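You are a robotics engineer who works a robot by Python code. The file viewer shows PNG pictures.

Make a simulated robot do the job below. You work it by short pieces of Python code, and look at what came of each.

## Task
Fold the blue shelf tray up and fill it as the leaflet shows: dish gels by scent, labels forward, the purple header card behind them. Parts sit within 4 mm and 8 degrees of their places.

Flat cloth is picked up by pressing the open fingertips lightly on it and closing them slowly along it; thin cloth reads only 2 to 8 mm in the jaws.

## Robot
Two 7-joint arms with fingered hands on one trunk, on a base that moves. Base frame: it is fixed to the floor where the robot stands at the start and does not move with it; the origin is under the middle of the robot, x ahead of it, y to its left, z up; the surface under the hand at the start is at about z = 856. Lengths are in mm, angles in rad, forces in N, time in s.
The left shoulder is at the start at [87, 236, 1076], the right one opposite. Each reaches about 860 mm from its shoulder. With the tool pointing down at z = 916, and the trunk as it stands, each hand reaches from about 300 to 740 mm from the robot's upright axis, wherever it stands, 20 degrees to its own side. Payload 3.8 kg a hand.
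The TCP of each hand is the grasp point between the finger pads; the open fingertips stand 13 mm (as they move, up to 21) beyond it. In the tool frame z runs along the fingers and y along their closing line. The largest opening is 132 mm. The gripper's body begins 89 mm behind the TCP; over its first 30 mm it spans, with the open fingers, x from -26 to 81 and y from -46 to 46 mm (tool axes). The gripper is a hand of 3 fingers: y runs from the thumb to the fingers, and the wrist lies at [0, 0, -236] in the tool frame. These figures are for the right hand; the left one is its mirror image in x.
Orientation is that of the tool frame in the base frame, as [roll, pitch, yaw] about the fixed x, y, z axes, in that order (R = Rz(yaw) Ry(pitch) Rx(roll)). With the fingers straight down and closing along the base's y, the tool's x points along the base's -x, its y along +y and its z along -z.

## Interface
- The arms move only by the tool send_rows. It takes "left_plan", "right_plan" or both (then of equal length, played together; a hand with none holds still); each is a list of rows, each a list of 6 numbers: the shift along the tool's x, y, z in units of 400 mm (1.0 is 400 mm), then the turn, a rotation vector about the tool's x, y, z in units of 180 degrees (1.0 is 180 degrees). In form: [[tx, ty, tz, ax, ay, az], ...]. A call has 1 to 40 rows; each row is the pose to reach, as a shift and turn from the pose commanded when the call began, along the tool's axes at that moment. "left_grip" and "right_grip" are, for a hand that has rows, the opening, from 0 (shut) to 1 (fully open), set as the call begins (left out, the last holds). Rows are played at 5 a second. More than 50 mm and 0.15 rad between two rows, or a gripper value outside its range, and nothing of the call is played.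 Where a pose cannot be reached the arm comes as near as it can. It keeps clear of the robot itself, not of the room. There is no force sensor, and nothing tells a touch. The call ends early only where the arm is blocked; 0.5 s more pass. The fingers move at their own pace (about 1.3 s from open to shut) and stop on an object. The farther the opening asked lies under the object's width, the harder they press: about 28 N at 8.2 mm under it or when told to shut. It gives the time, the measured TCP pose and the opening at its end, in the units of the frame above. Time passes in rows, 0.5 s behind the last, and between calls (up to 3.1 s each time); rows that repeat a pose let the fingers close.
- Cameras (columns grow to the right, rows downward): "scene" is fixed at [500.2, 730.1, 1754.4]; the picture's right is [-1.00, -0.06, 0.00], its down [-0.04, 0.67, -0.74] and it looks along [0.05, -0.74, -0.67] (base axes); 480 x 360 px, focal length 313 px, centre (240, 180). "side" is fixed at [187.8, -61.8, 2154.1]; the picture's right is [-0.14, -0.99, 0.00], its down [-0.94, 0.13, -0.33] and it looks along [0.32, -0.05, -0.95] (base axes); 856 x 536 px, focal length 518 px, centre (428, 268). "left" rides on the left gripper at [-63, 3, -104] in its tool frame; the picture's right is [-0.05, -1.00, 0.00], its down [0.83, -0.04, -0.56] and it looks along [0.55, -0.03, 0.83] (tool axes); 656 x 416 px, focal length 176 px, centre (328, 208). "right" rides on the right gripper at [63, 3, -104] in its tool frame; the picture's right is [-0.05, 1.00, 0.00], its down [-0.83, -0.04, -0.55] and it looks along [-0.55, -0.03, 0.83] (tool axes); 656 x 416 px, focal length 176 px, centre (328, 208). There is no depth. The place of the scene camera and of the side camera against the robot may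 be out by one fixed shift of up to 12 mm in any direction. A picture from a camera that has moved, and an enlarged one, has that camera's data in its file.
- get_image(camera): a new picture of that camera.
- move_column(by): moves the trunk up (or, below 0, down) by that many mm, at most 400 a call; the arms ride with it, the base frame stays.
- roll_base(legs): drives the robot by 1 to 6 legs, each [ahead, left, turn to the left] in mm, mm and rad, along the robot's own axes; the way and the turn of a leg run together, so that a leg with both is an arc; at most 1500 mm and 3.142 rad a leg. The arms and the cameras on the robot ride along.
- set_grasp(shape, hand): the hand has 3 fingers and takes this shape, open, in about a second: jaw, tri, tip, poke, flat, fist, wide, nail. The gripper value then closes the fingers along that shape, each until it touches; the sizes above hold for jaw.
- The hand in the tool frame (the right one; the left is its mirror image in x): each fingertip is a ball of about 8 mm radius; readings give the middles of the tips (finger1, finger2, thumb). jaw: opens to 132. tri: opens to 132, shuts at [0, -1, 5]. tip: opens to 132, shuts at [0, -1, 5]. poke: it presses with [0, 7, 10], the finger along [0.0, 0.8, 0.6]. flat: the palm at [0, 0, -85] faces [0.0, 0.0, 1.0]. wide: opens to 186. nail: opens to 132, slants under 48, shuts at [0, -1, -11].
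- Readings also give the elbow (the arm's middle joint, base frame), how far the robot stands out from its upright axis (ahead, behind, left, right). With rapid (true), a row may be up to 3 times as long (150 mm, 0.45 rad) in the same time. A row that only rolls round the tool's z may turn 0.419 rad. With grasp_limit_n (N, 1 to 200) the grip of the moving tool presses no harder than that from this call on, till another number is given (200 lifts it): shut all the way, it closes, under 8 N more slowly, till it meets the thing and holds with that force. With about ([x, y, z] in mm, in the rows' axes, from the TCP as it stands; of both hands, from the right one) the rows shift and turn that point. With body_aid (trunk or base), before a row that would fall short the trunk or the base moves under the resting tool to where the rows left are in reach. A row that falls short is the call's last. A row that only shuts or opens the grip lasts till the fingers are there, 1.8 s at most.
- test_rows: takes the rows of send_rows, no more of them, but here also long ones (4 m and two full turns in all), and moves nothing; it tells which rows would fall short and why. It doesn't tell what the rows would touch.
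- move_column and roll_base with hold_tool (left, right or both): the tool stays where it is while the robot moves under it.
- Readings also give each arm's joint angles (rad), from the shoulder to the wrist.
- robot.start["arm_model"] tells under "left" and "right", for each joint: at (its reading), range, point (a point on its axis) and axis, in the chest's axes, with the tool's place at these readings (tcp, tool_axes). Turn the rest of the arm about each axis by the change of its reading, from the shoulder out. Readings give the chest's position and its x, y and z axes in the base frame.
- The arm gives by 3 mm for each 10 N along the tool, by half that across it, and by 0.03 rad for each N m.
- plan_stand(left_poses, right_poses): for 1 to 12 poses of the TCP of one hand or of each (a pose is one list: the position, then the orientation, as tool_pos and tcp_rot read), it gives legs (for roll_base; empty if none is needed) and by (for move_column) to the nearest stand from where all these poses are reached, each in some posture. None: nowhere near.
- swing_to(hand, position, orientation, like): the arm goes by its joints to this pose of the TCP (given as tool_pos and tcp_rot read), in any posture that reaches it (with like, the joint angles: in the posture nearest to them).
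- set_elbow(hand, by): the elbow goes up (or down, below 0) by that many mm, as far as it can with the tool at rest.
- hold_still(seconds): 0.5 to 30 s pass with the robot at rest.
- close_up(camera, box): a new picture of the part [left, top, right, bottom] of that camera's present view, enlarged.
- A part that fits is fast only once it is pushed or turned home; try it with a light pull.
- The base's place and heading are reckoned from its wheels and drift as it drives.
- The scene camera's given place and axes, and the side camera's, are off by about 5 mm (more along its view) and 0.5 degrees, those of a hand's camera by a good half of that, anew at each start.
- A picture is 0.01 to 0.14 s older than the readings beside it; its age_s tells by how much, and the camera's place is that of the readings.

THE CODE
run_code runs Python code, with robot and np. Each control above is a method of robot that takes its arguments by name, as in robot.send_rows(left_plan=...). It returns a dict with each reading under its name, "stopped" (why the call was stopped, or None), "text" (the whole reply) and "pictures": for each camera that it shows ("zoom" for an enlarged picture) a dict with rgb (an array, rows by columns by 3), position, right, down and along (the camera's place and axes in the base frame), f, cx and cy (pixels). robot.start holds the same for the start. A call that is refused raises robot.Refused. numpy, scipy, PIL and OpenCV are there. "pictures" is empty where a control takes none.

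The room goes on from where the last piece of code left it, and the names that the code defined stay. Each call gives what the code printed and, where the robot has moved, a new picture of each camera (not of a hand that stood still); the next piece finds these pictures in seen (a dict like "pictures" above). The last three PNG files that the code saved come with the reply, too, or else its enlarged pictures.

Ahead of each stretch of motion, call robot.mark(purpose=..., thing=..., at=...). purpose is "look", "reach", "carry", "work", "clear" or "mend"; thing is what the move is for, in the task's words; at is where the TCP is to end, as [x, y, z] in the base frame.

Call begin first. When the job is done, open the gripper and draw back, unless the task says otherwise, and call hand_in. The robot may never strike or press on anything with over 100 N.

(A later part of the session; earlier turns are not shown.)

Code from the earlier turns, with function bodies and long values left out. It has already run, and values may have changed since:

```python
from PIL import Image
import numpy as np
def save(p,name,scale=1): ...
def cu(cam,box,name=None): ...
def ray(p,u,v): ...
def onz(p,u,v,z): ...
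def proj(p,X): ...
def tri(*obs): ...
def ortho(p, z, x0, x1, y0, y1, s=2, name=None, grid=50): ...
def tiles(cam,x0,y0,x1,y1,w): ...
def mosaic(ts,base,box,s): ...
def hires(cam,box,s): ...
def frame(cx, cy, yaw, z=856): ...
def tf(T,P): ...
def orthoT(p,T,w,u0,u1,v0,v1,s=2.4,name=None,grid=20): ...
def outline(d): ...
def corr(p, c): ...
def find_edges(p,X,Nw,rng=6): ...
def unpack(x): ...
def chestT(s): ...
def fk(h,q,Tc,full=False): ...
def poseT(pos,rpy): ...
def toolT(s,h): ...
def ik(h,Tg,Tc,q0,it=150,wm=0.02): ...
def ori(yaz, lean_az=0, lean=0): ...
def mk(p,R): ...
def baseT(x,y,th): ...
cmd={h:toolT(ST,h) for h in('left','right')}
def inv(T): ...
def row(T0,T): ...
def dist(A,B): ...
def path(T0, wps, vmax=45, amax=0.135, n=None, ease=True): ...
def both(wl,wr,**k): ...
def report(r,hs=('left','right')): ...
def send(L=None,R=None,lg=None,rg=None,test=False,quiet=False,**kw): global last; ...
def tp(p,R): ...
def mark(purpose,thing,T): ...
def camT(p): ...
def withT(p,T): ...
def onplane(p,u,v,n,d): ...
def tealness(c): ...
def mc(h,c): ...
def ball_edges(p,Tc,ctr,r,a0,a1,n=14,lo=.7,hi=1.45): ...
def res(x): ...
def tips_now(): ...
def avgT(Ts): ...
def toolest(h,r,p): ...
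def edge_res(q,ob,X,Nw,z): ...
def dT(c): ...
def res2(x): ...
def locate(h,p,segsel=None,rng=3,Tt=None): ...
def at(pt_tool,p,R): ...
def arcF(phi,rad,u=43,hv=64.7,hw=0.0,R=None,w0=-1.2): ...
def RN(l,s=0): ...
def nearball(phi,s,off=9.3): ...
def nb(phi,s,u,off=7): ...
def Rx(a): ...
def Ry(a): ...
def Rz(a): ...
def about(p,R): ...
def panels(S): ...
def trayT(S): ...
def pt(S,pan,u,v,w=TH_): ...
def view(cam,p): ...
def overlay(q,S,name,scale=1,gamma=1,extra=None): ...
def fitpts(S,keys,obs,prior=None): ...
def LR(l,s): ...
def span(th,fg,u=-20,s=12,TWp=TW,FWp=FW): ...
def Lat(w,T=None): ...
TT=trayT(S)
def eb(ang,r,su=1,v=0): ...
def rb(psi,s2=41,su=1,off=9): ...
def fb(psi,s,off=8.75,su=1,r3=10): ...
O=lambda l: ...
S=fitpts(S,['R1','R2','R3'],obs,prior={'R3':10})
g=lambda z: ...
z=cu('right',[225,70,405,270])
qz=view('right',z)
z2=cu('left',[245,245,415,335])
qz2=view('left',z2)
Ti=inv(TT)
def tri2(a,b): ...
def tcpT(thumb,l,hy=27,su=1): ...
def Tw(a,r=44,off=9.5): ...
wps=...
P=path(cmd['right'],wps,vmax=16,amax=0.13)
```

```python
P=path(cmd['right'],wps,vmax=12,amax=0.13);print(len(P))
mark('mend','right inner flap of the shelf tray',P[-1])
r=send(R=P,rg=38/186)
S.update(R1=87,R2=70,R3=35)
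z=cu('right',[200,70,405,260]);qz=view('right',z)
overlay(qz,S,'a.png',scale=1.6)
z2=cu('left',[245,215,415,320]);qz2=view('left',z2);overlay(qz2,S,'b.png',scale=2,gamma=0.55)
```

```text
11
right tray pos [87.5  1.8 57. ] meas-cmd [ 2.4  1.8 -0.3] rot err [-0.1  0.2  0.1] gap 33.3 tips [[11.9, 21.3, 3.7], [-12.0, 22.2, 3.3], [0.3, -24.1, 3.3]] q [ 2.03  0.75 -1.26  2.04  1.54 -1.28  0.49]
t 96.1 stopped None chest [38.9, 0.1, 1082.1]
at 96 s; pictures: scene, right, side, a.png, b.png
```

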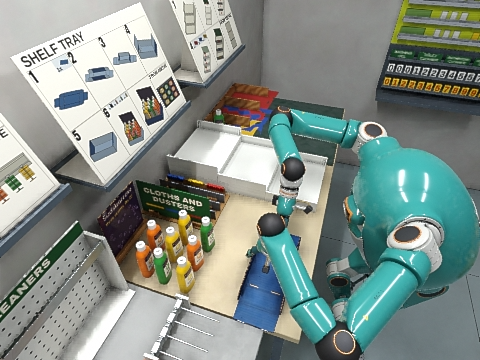

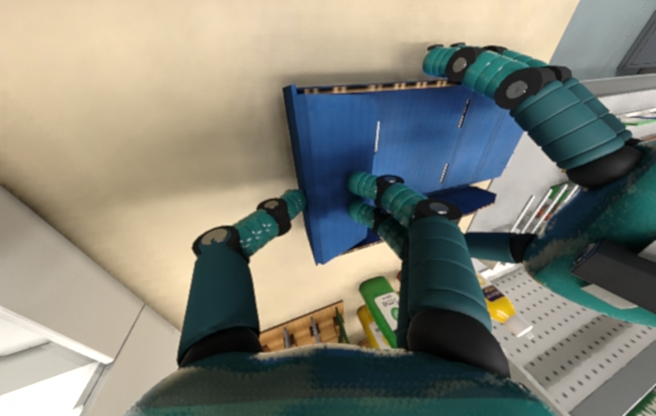

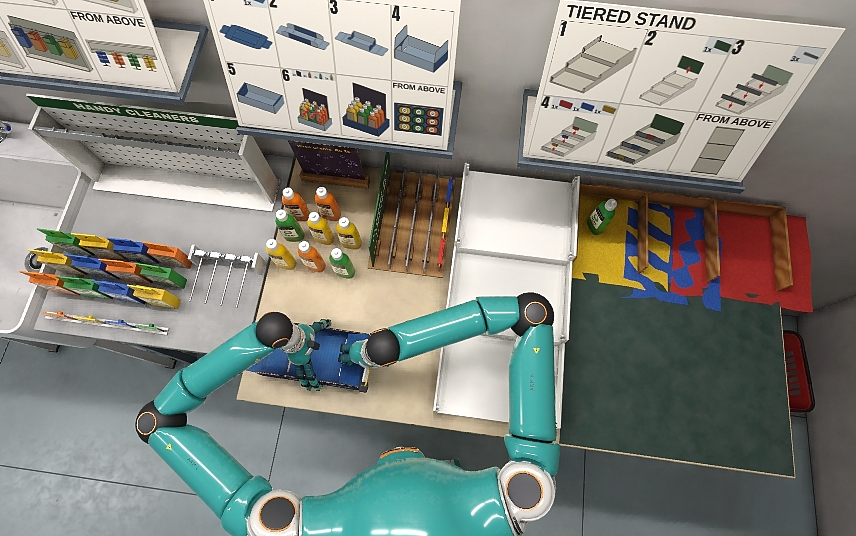

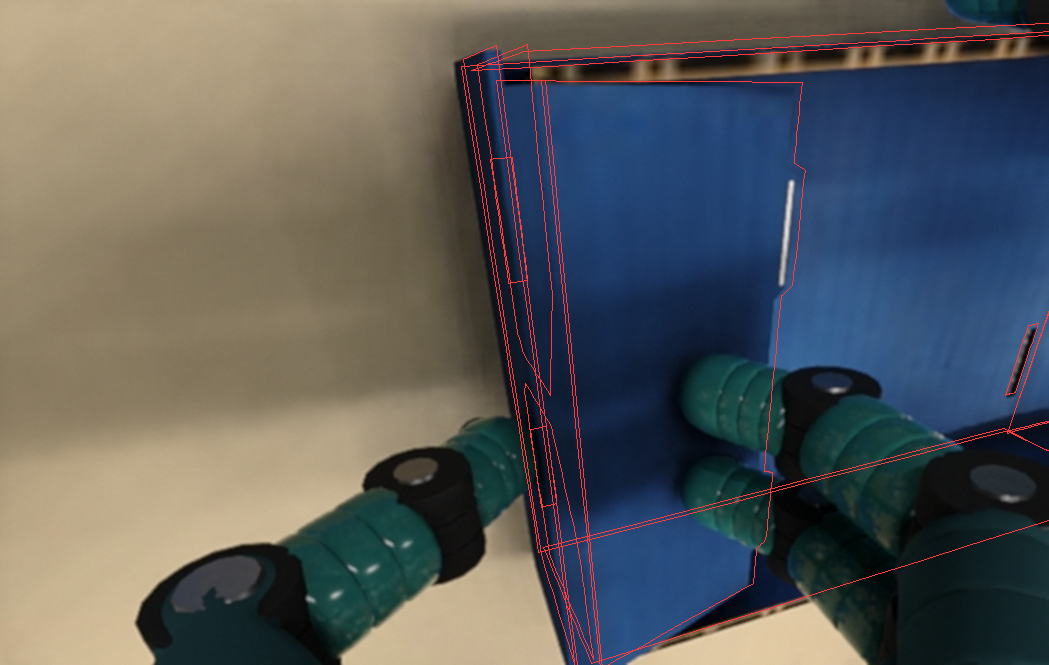

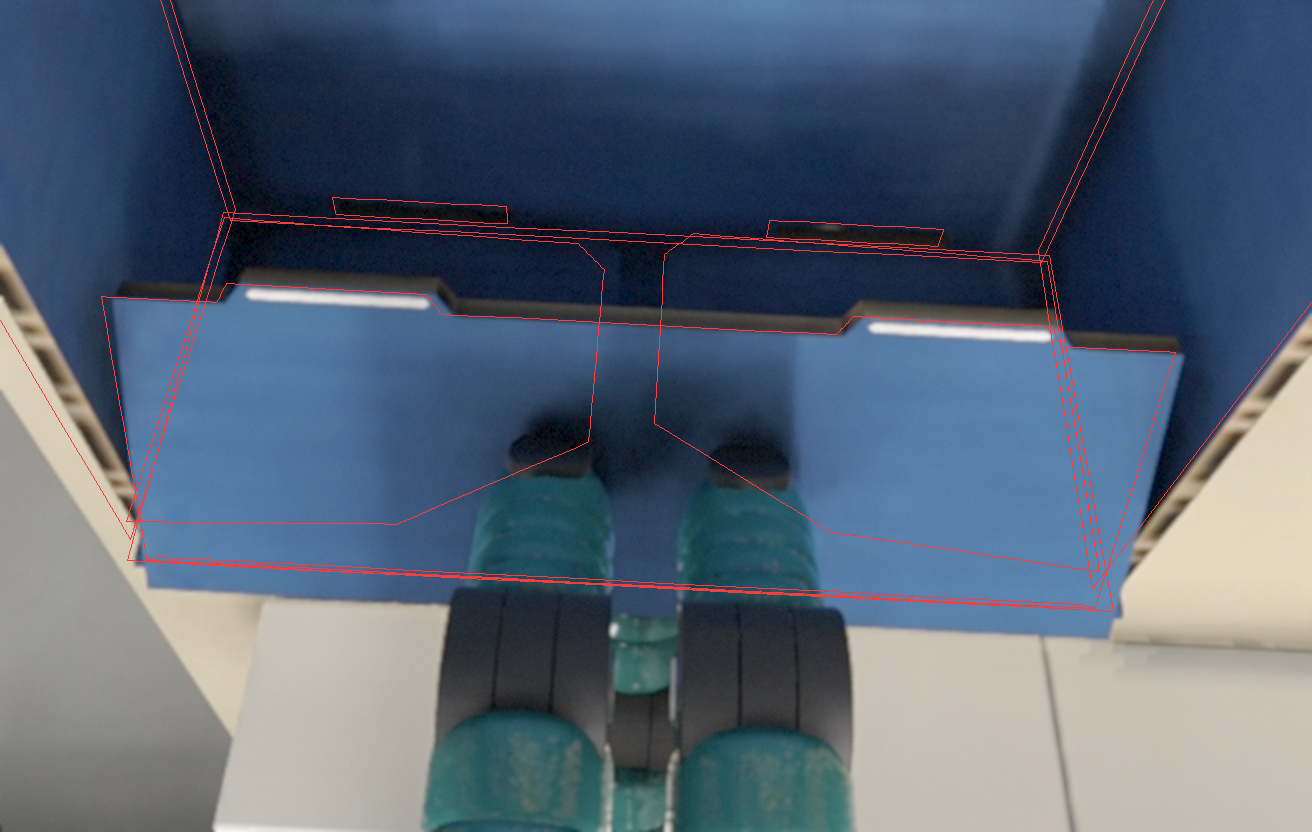

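```python
P=[tp((u,0,w),O(l)) for u,w,l in ((84,51,14),(83.5,43,9),(85.5,36,5),(88,32,1))]
mark('work','right inner flap of the shelf tray',tp((94.5,0,20),O(0)))
r=send(R=P,rg=32/186)
P=[tp((u,0,w),O(0)) for u,w in ((92.5,29),(94.5,26),(94.5,23),(94.5,21))]
r=send(R=P,rg=0);report(r,['left'])
z3=cu('left',[284,232,316,252]);z4=cu('left',[340,234,372,254])
Image.fromarray(np.hstack([g(z3),g(z4)])).save('a.png')
z2=cu('left',[245,215,415,320]);Image.fromarray(g(z2)).resize((1312,832),Image.LANCZOS).save('b.png')
```

```text
right tray pos [88.1 -0.7 33.3] meas-cmd [ 0.1 -0.7  1.3] rot err [ 0.3  0.1 -0.1] gap 30.8 tips [[12.0, 23.6, 4.5], [-11.3, 24.3, 6.2], [0.5, -25.1, 5.0]] q [ 2.15  0.56 -1.37  1.81  1.71 -1.48  0.43]
t 97.4 stopped None chest [40.0, 1.0, 1075.7]
right tray pos [95.8 -0.8 22.7] meas-cmd [ 1.3 -0.8  1.7] rot err [ 0.2  0.  -0. ] gap 16.6 tips [[12.3, 25.1, 4.6], [-12.7, 25.3, 5.6], [-0.1, -11.0, 6.1]] q [ 2.14  0.56 -1.39  1.82  1.7  -1.48  0.43]
t 98.9 stopped None chest [39.9, 0.9, 1075.7]
left tray pos [-13.9  -0.5  34.4] meas-cmd [0.3 1.9 0.8] rot err [0.1 0.  0. ] gap 135.6 tips [[-11.9, 77.9, 2.8], [11.6, 75.8, 4.1], [-0.2, -80.7, 1.3]] q [ 1.48  1.21 -0.73  2.08 -1.41  1.67  0.9 ]
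t 98.9 stopped None chest [39.9, 0.9, 1075.7]
at 99 s; pictures: scene, right, side, a.png, b.png
```

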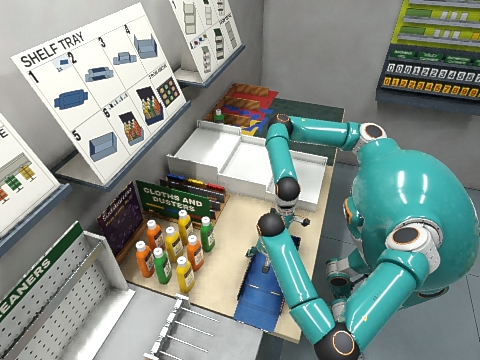

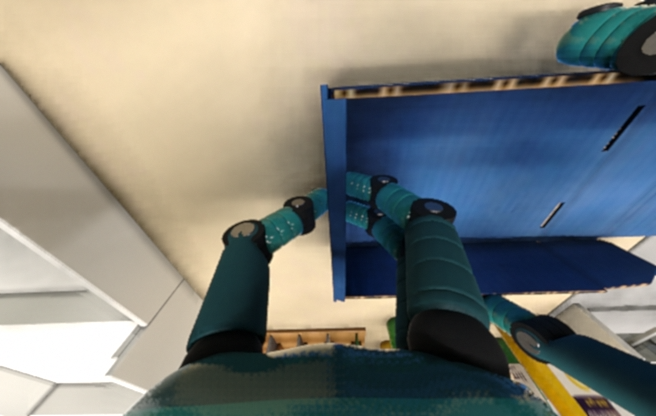

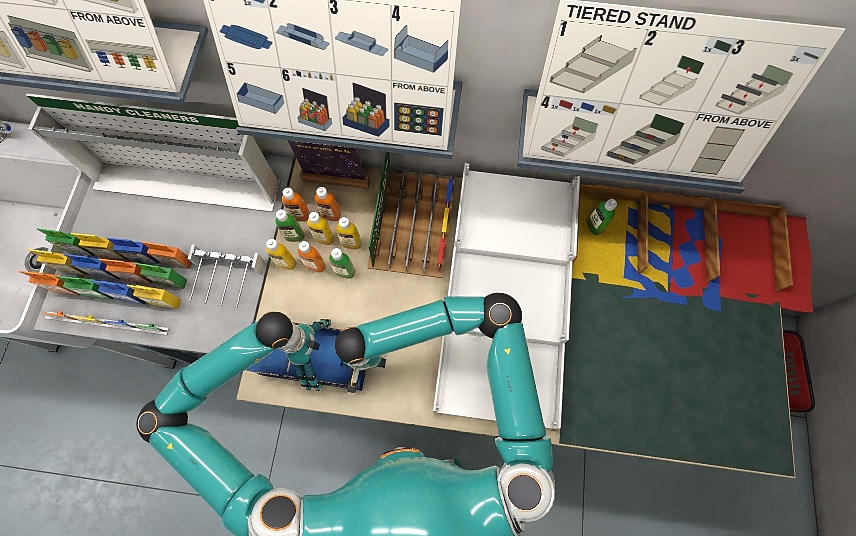

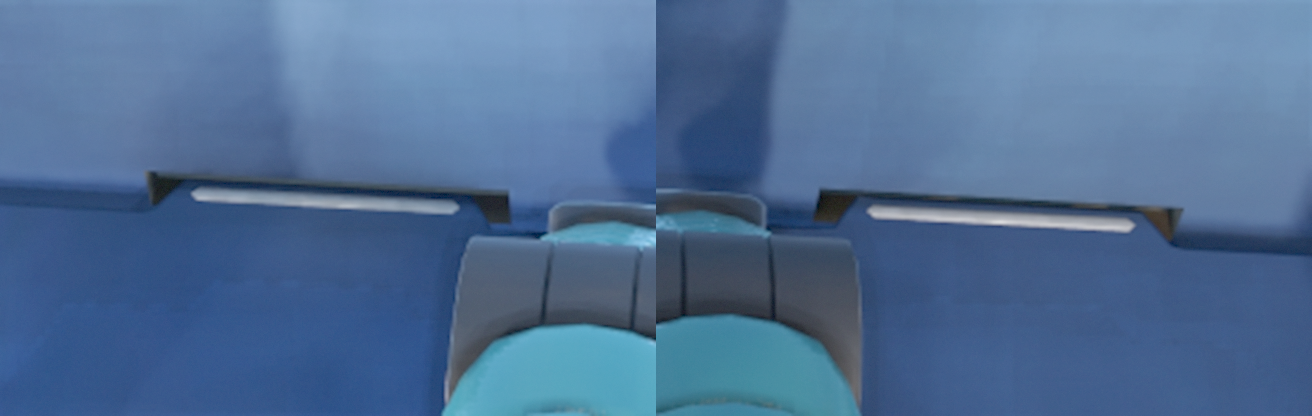

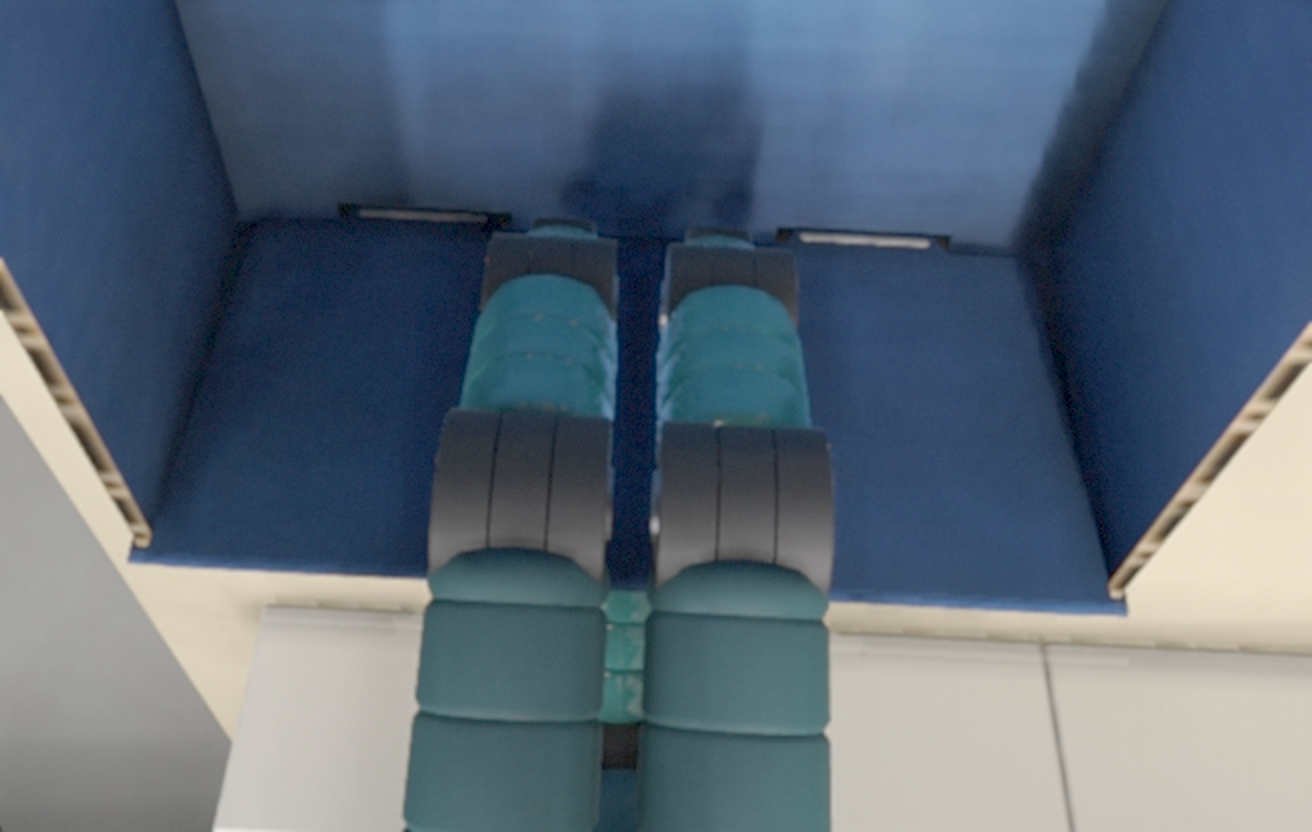

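```python
z=cu('right',[285,160,405,236]);Image.fromarray(g(z)).resize((1312,832),Image.LANCZOS).save('a.png')
z=cu('side',[232,78,290,118]);save(z,'b.png',1.5)
z=cu('side',[388,20,452,80]);save(z,'c.png',1.5)
print(tf(inv(TT),tips_now()['right']))
print(robot.test_rows(right_plan=[[0]*6])['text'])
```

```text
[[ 79.68 -11.87  18.3 ]
 [ 78.82  11.88  18.3 ]
 [100.28  -0.47  19.3 ]]
every row is in reach
right fingertips at the last pose, as now bent (base frame): [[390.0, 81.0, 869.0], [413.0, 75.0, 869.0], [395.0, 58.0, 870.0]]
at 99 s; pictures: scene, side, a.png, b.png, c.png
```

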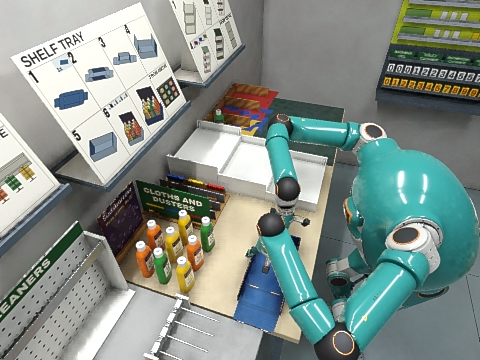

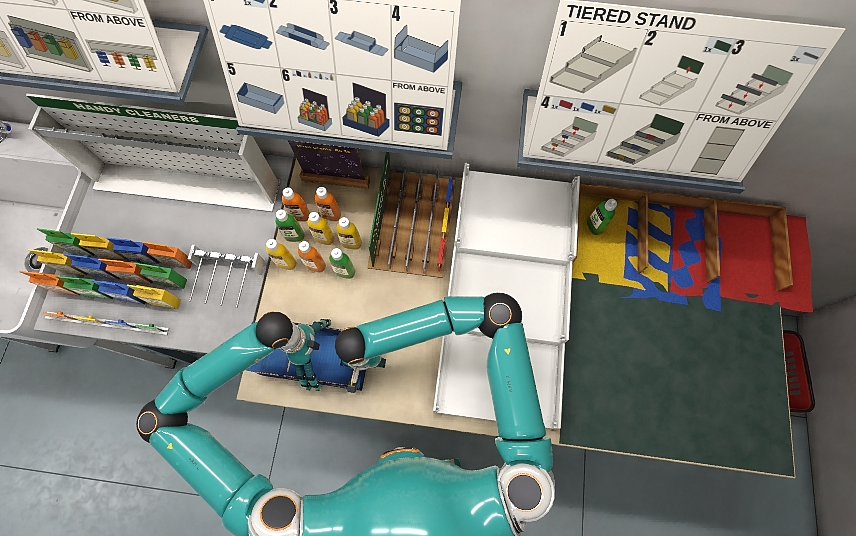

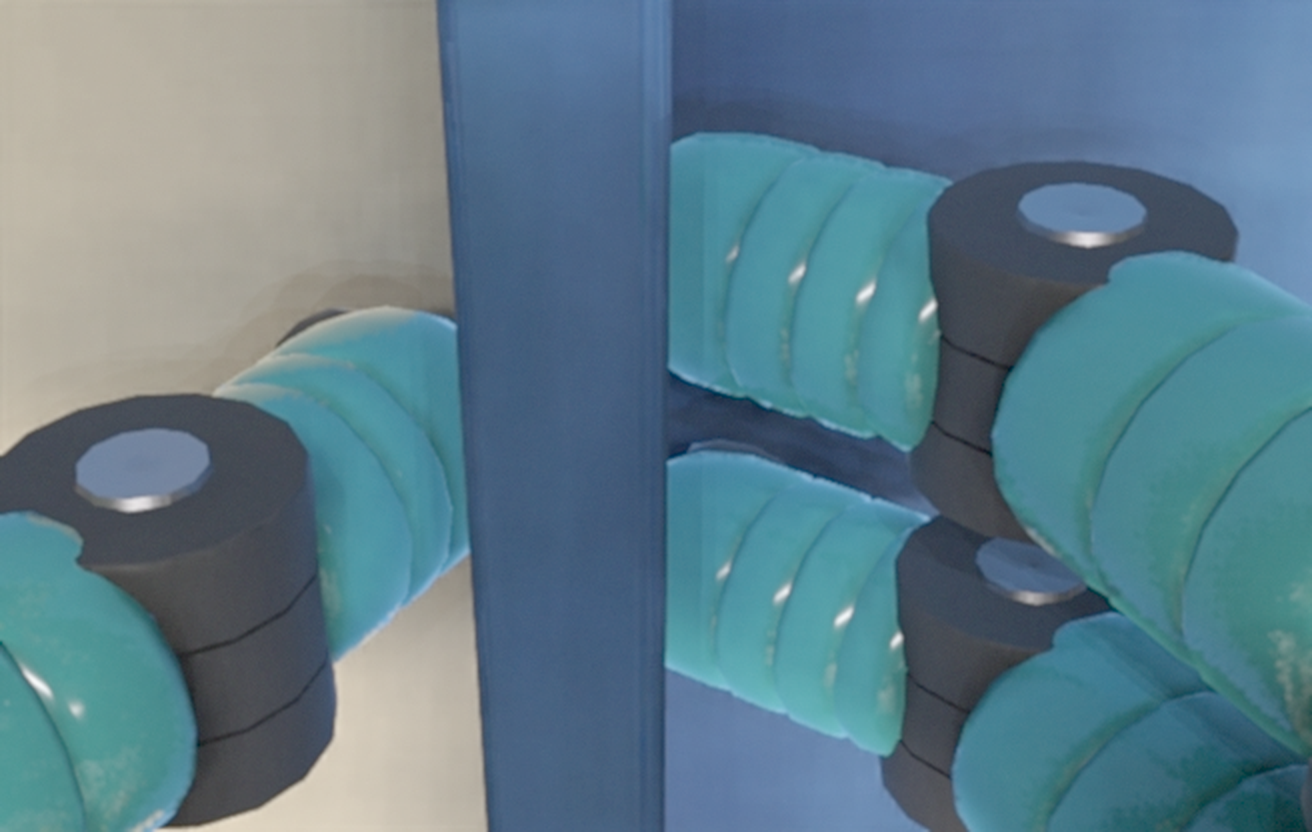

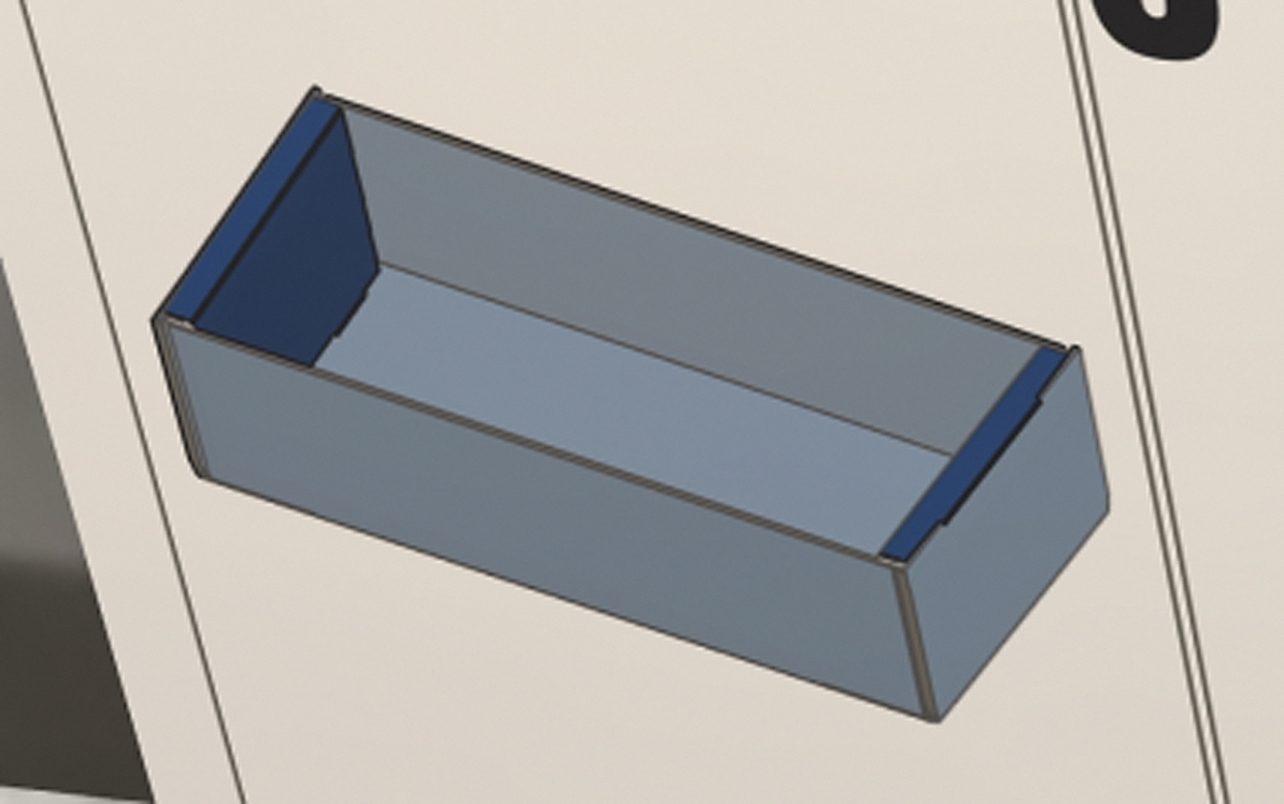

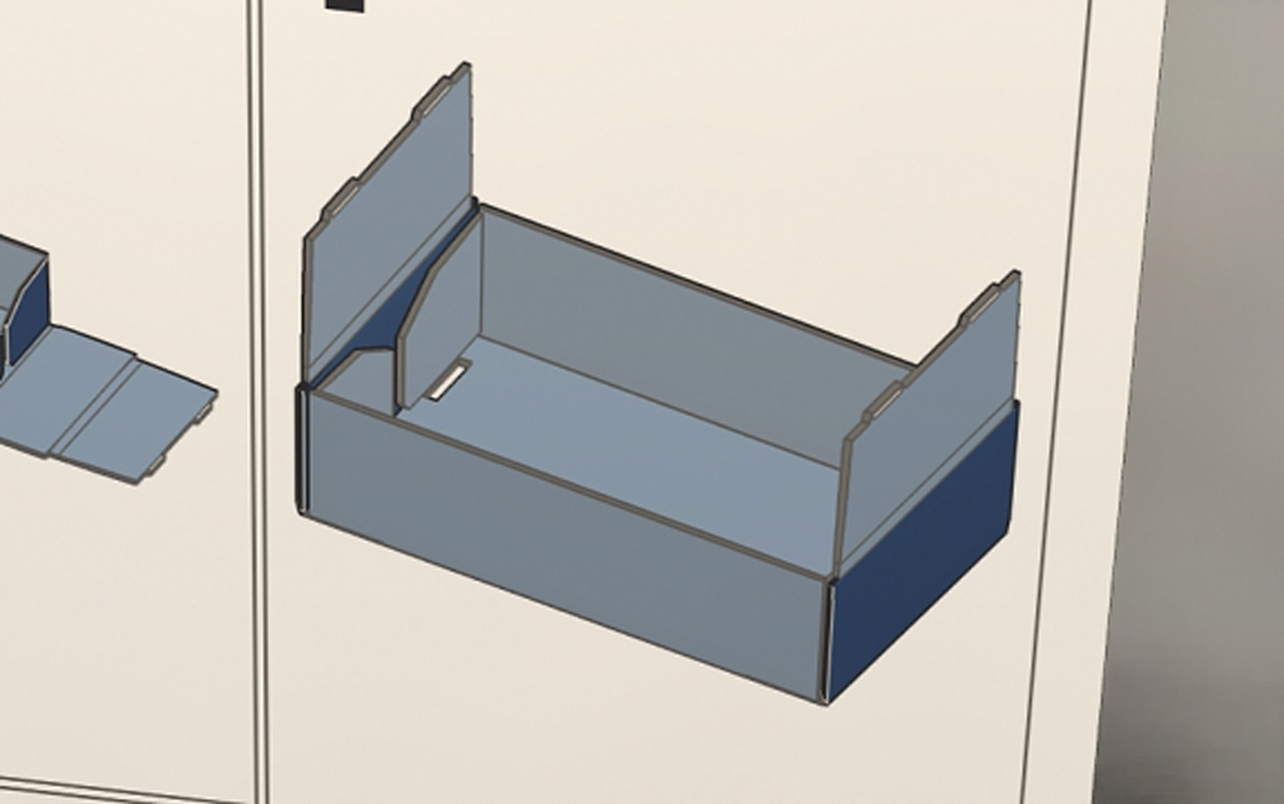

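```python
P=[tp((u,0,w),O(l)) for u,w,l in ((95.5,18,-1),(96,15,-2),(96,13,-3))]
mark('work','tabs of the right end of the shelf tray',P[-1])
r=send(R=P);report(r,['left'])
def tabs():
    z3=cu('left',[284,232,316,252]);z4=cu('left',[340,234,372,254])
    Image.fromarray(np.hstack([g(z3),g(z4)])).save('a.png')
tabs()
z2=cu('left',[245,215,415,320]);Image.fromarray(g(z2)).resize((1312,832),Image.LANCZOS).save('b.png')
```

```text
right tray pos [97.5 -1.8 17.7] meas-cmd [ 1.5 -1.8  4.7] rot err [ 0.1  0.1 -0.2] gap 13.0 tips [[12.1, 15.7, 2.4], [-12.1, 16.1, 2.0], [0.2, -4.7, 2.1]] q [ 2.14  0.54 -1.4   1.78  1.72 -1.52  0.42]
t 100.2 stopped None chest [40.0, 0.3, 1077.0]
left tray pos [-14.8  -1.2  35.8] meas-cmd [-0.5  1.3  2.2] rot err [0.1 0.  0. ] gap 135.6 tips [[-11.9, 77.9, 2.8], [11.6, 75.8, 4.1], [-0.2, -80.7, 1.3]] q [ 1.48  1.21 -0.73  2.07 -1.41  1.67  0.9 ]
t 100.2 stopped None chest [40.0, 0.3, 1077.0]
at 100 s; pictures: scene, side, a.png, b.png
```

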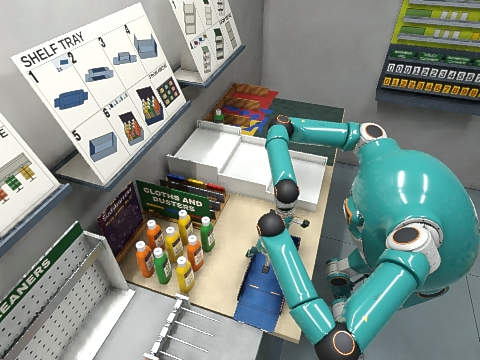

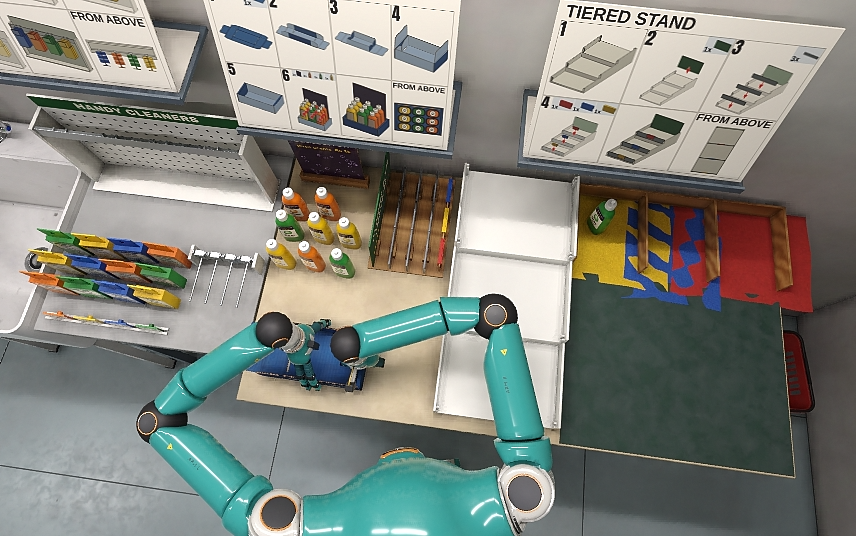

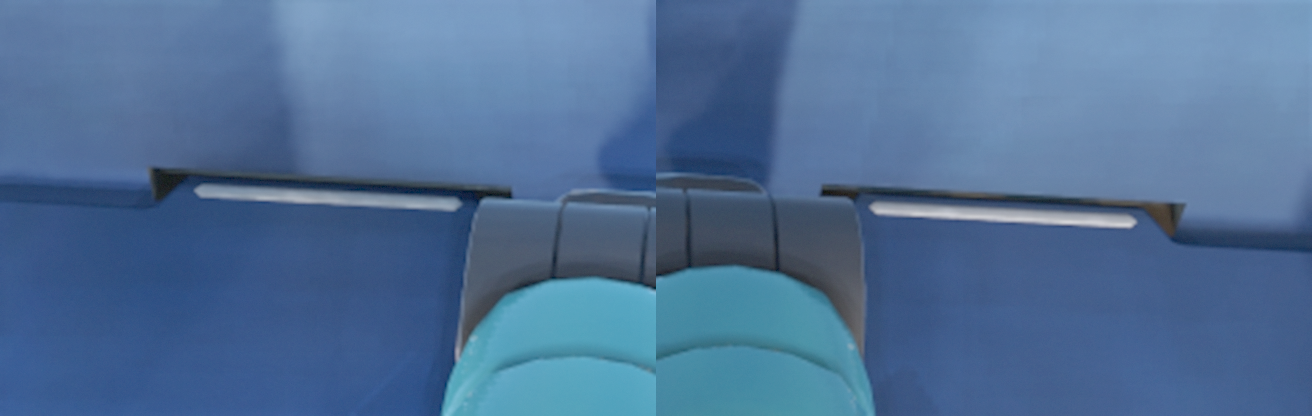

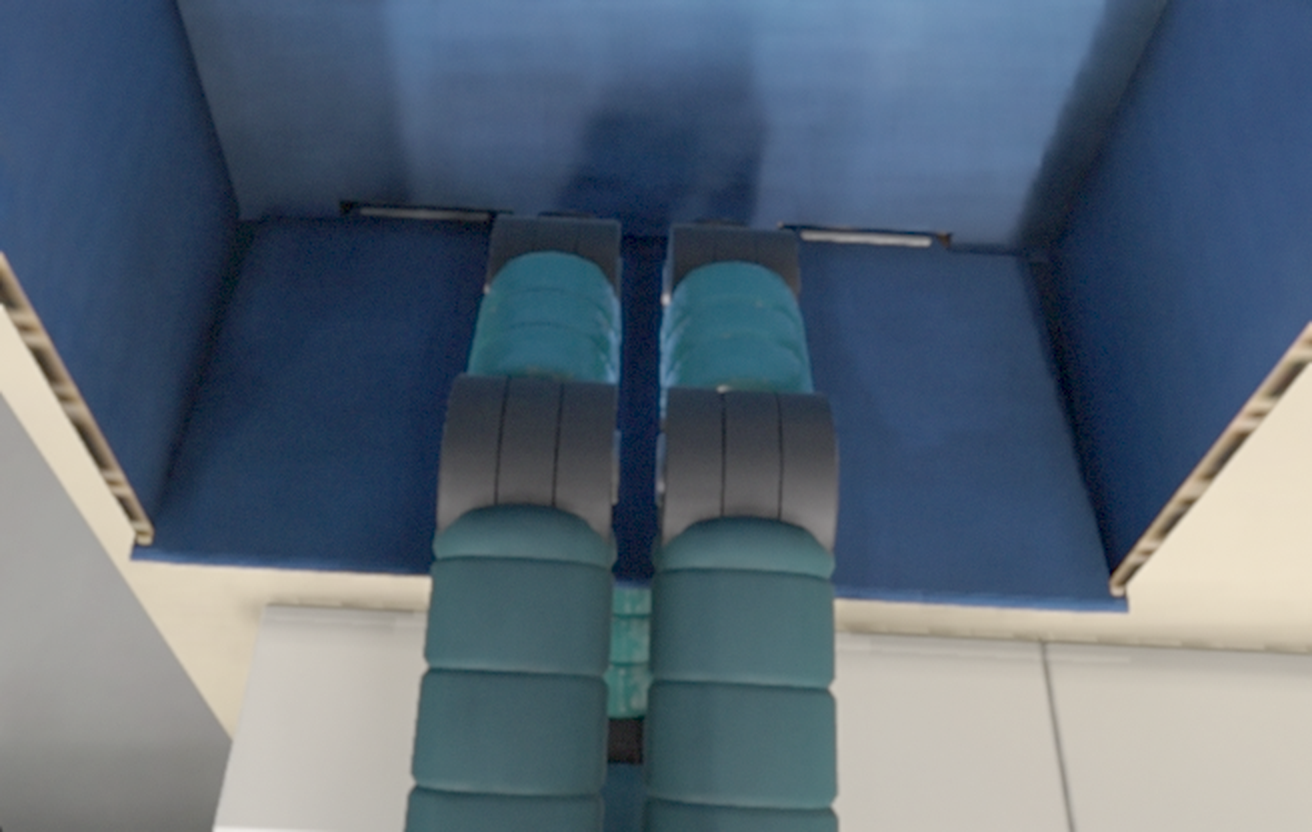

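```python
g2=lambda z,ga=0.45:(255*(z['rgb']/255.)**ga).astype(np.uint8)
a=cu('left',[254,270,286,291]);b=cu('left',[374,277,406,298])
c=cu('left',[266,234,298,255]);d=cu('left',[360,238,392,259])
Image.fromarray(np.vstack([np.hstack([g2(a),g2(b)]),np.hstack([g2(c),g2(d)])])).save('a.png')
pr=robot.get_image(camera='right')['pictures']['right'];save(pr,'c.png',2)
e=cu('right',[312,74,372,112]);f=cu('right',[322,282,362,307])
Image.fromarray(np.hstack([g2(e,.7),g2(f,.7)])).save('b.png')
```

```text
at 100 s; pictures: a.png, c.png, b.png
```

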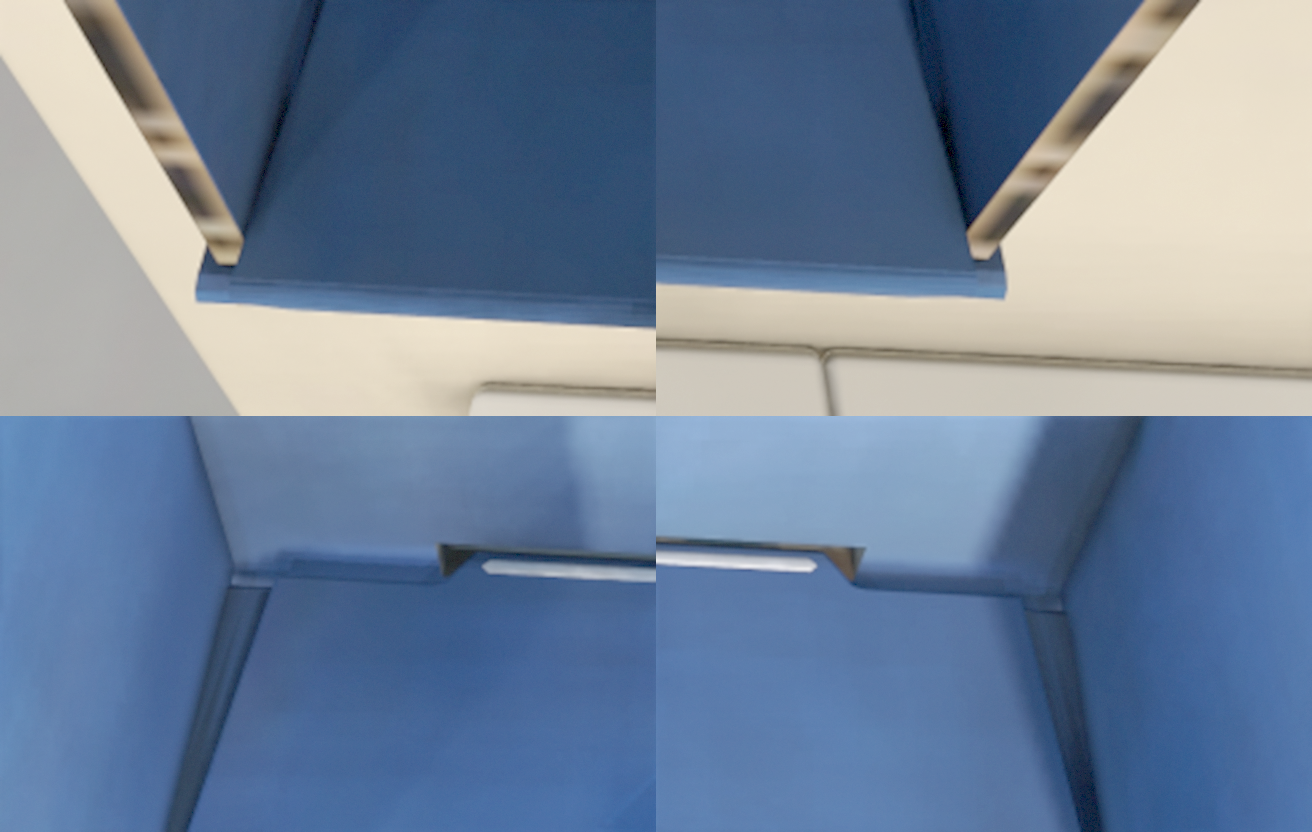

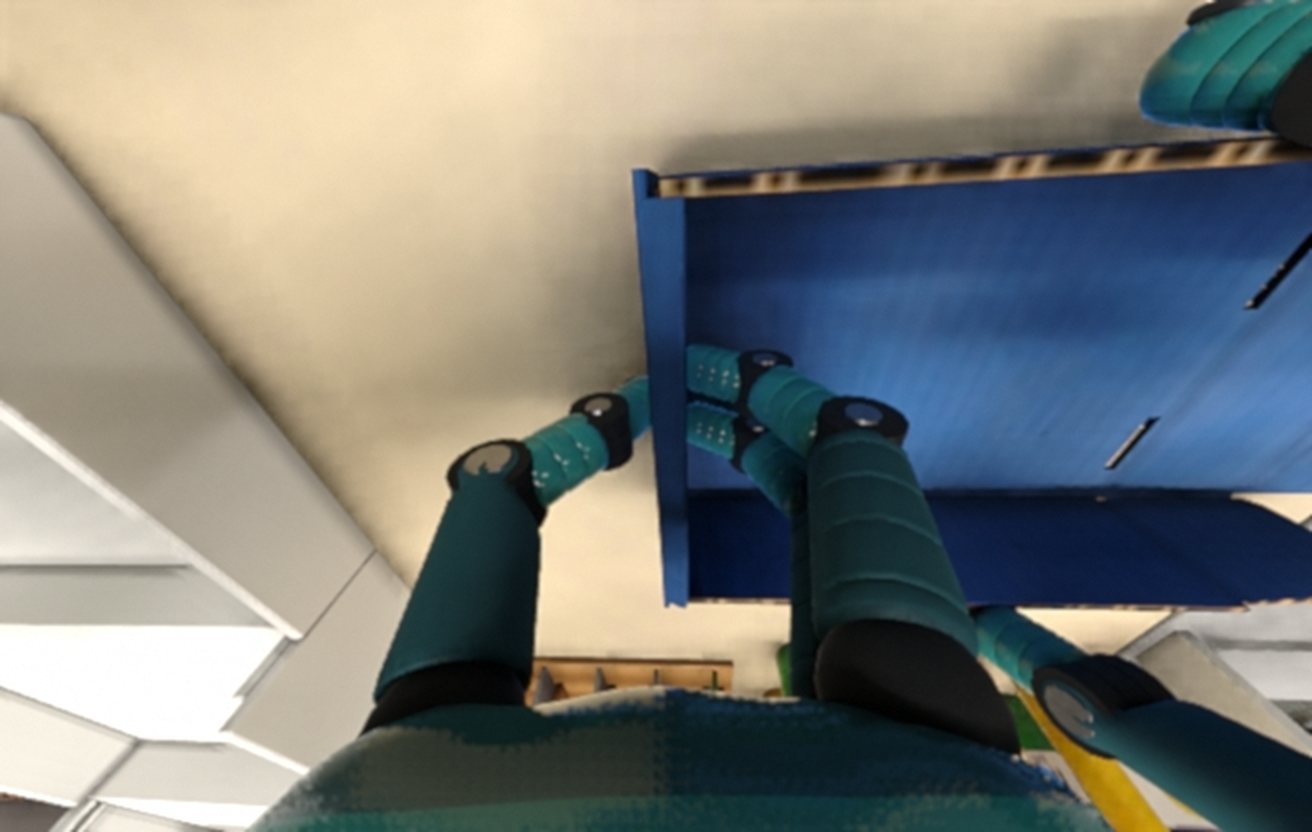

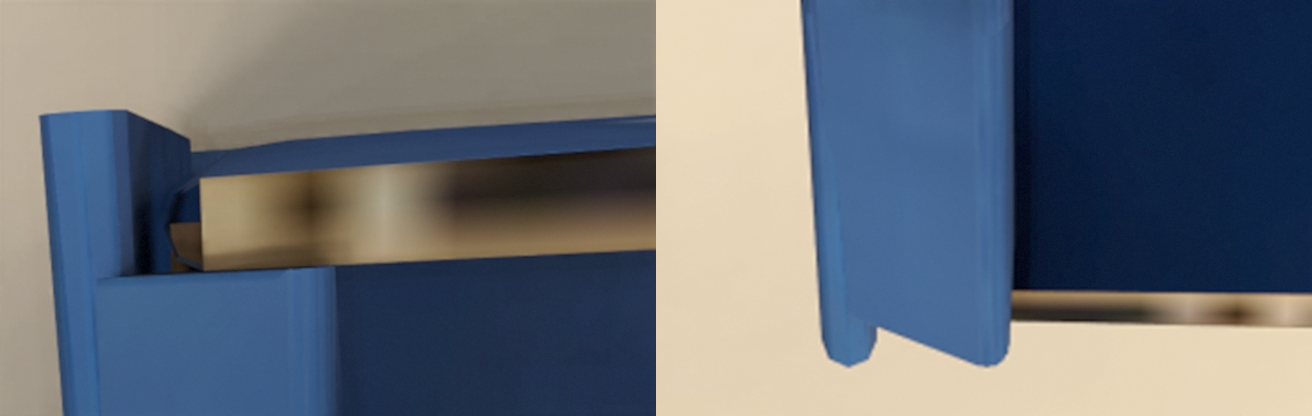

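```python
print((inv(TT)@cmd['left'])[:3,3])
TL=cmd['left'].copy();TL[2,3]+=2.5
mark('work','tabs of the right end of the shelf tray',cmd['right'])
r=send(L=[TL,TL,TL],lg=162/186);report(r,['right'])
tabs()
a=cu('left',[254,270,286,291]);b=cu('left',[374,277,406,298])
e=cu('right',[312,74,372,112]);f=cu('right',[322,282,362,307])
Image.fromarray(np.vstack([np.hstack([g2(a),g2(b)]),np.hstack([g2(e,.7),g2(f,.7)])])).save('b.png')
```

```text
[-14.27  -2.42  33.56]
left tray pos [-13.1  -1.4  35.3] meas-cmd [ 1.1  1.  -0.8] rot err [ 0.2  0.  -0.2] gap 162.4 tips [[-11.3, 88.5, -3.8], [12.3, 89.4, -4.1], [0.0, -89.8, -5.7]] q [ 1.48  1.21 -0.73  2.08 -1.41  1.67  0.9 ]
t 101.8 stopped None chest [40.1, 0.2, 1076.8]
right tray pos [97.4 -1.7 17.6] meas-cmd [ 1.4 -1.7  4.6] rot err [-0.1  0.2 -0. ] gap 13.0 tips [[12.1, 15.7, 2.4], [-12.1, 16.1, 2.0], [0.2, -4.7, 2.1]] q [ 2.14  0.54 -1.4   1.78  1.72 -1.52  0.42]
t 101.8 stopped None chest [40.1, 0.2, 1076.8]
at 102 s; pictures: scene, left, side, a.png, b.png
```

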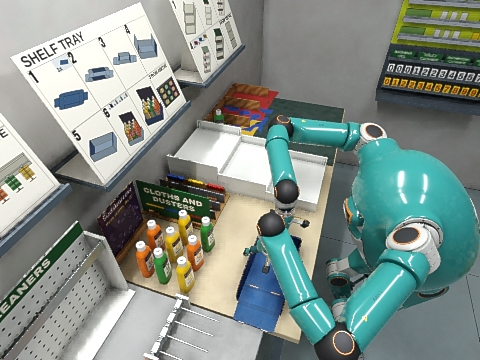

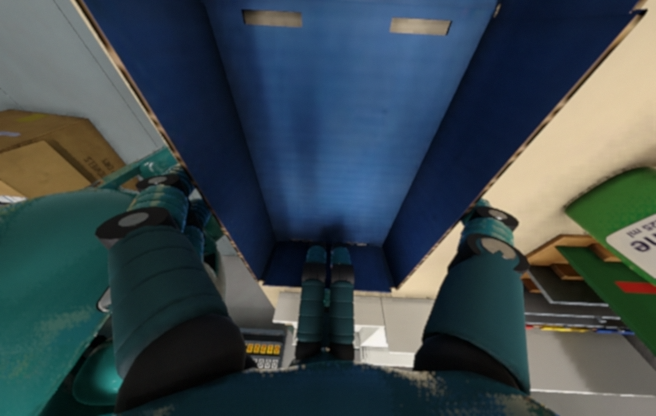

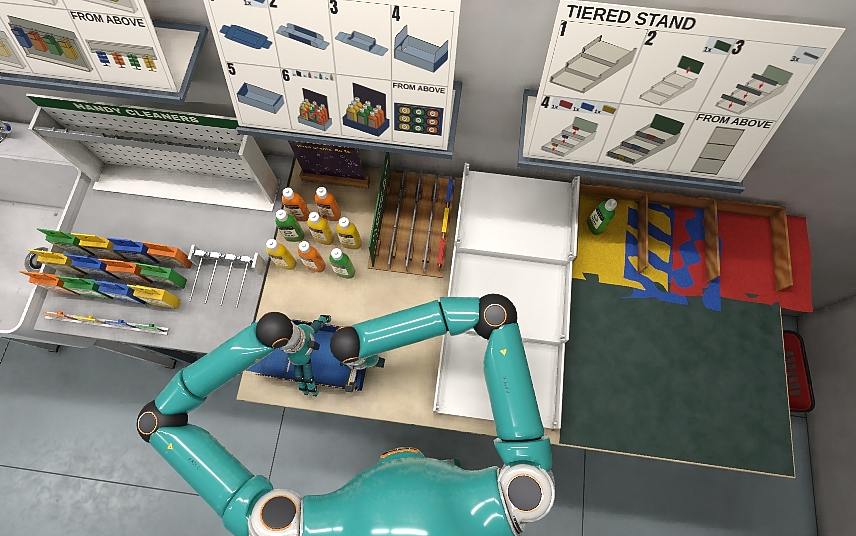

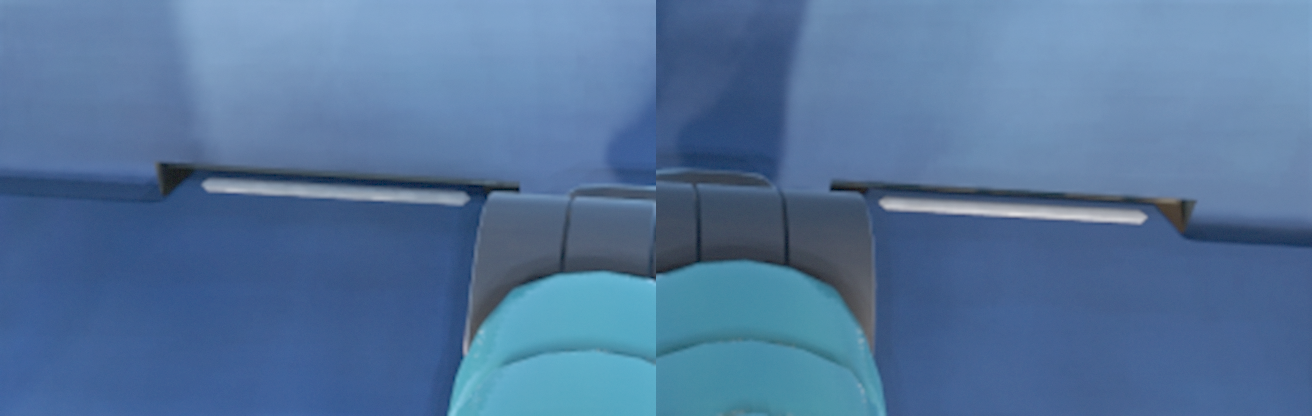

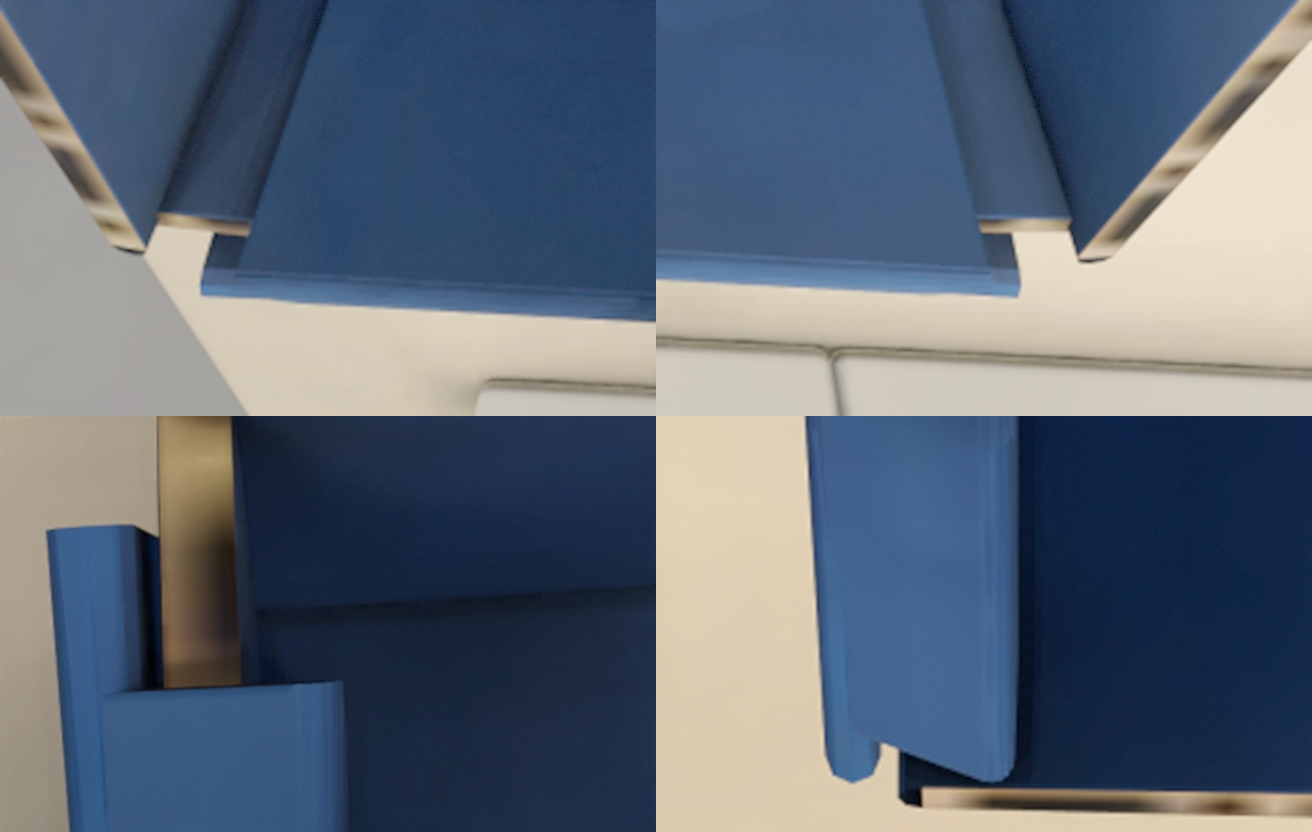

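```python
TL=cmd['left'].copy()
r=send(L=[TL]*4,lg=120/186,grasp_limit_n=7)
def corners(name='b.png'):
    a=cu('left',[254,270,286,291]);b=cu('left',[374,277,406,298])
    e=cu('right',[312,74,372,112]);f=cu('right',[322,282,362,307])
    Image.fromarray(np.vstack([np.hstack([g2(a),g2(b)]),np.hstack([g2(e,.7),g2(f,.7)])])).save(name)
tabs();corners()
```

```text
left tray pos [-14.4  -2.1  37.7] meas-cmd [-0.1  0.3  1.6] rot err [ 0.2  0.  -0.1] gap 147.2 tips [[-12.2, 80.2, 0.8], [11.7, 80.1, 2.1], [-1.1, -81.9, 1.3]] q [ 1.48  1.21 -0.73  2.07 -1.41  1.68  0.9 ]
t 103.0 stopped None chest [40.0, 0.2, 1076.9]
at 103 s; pictures: scene, left, side, a.png, b.png
```

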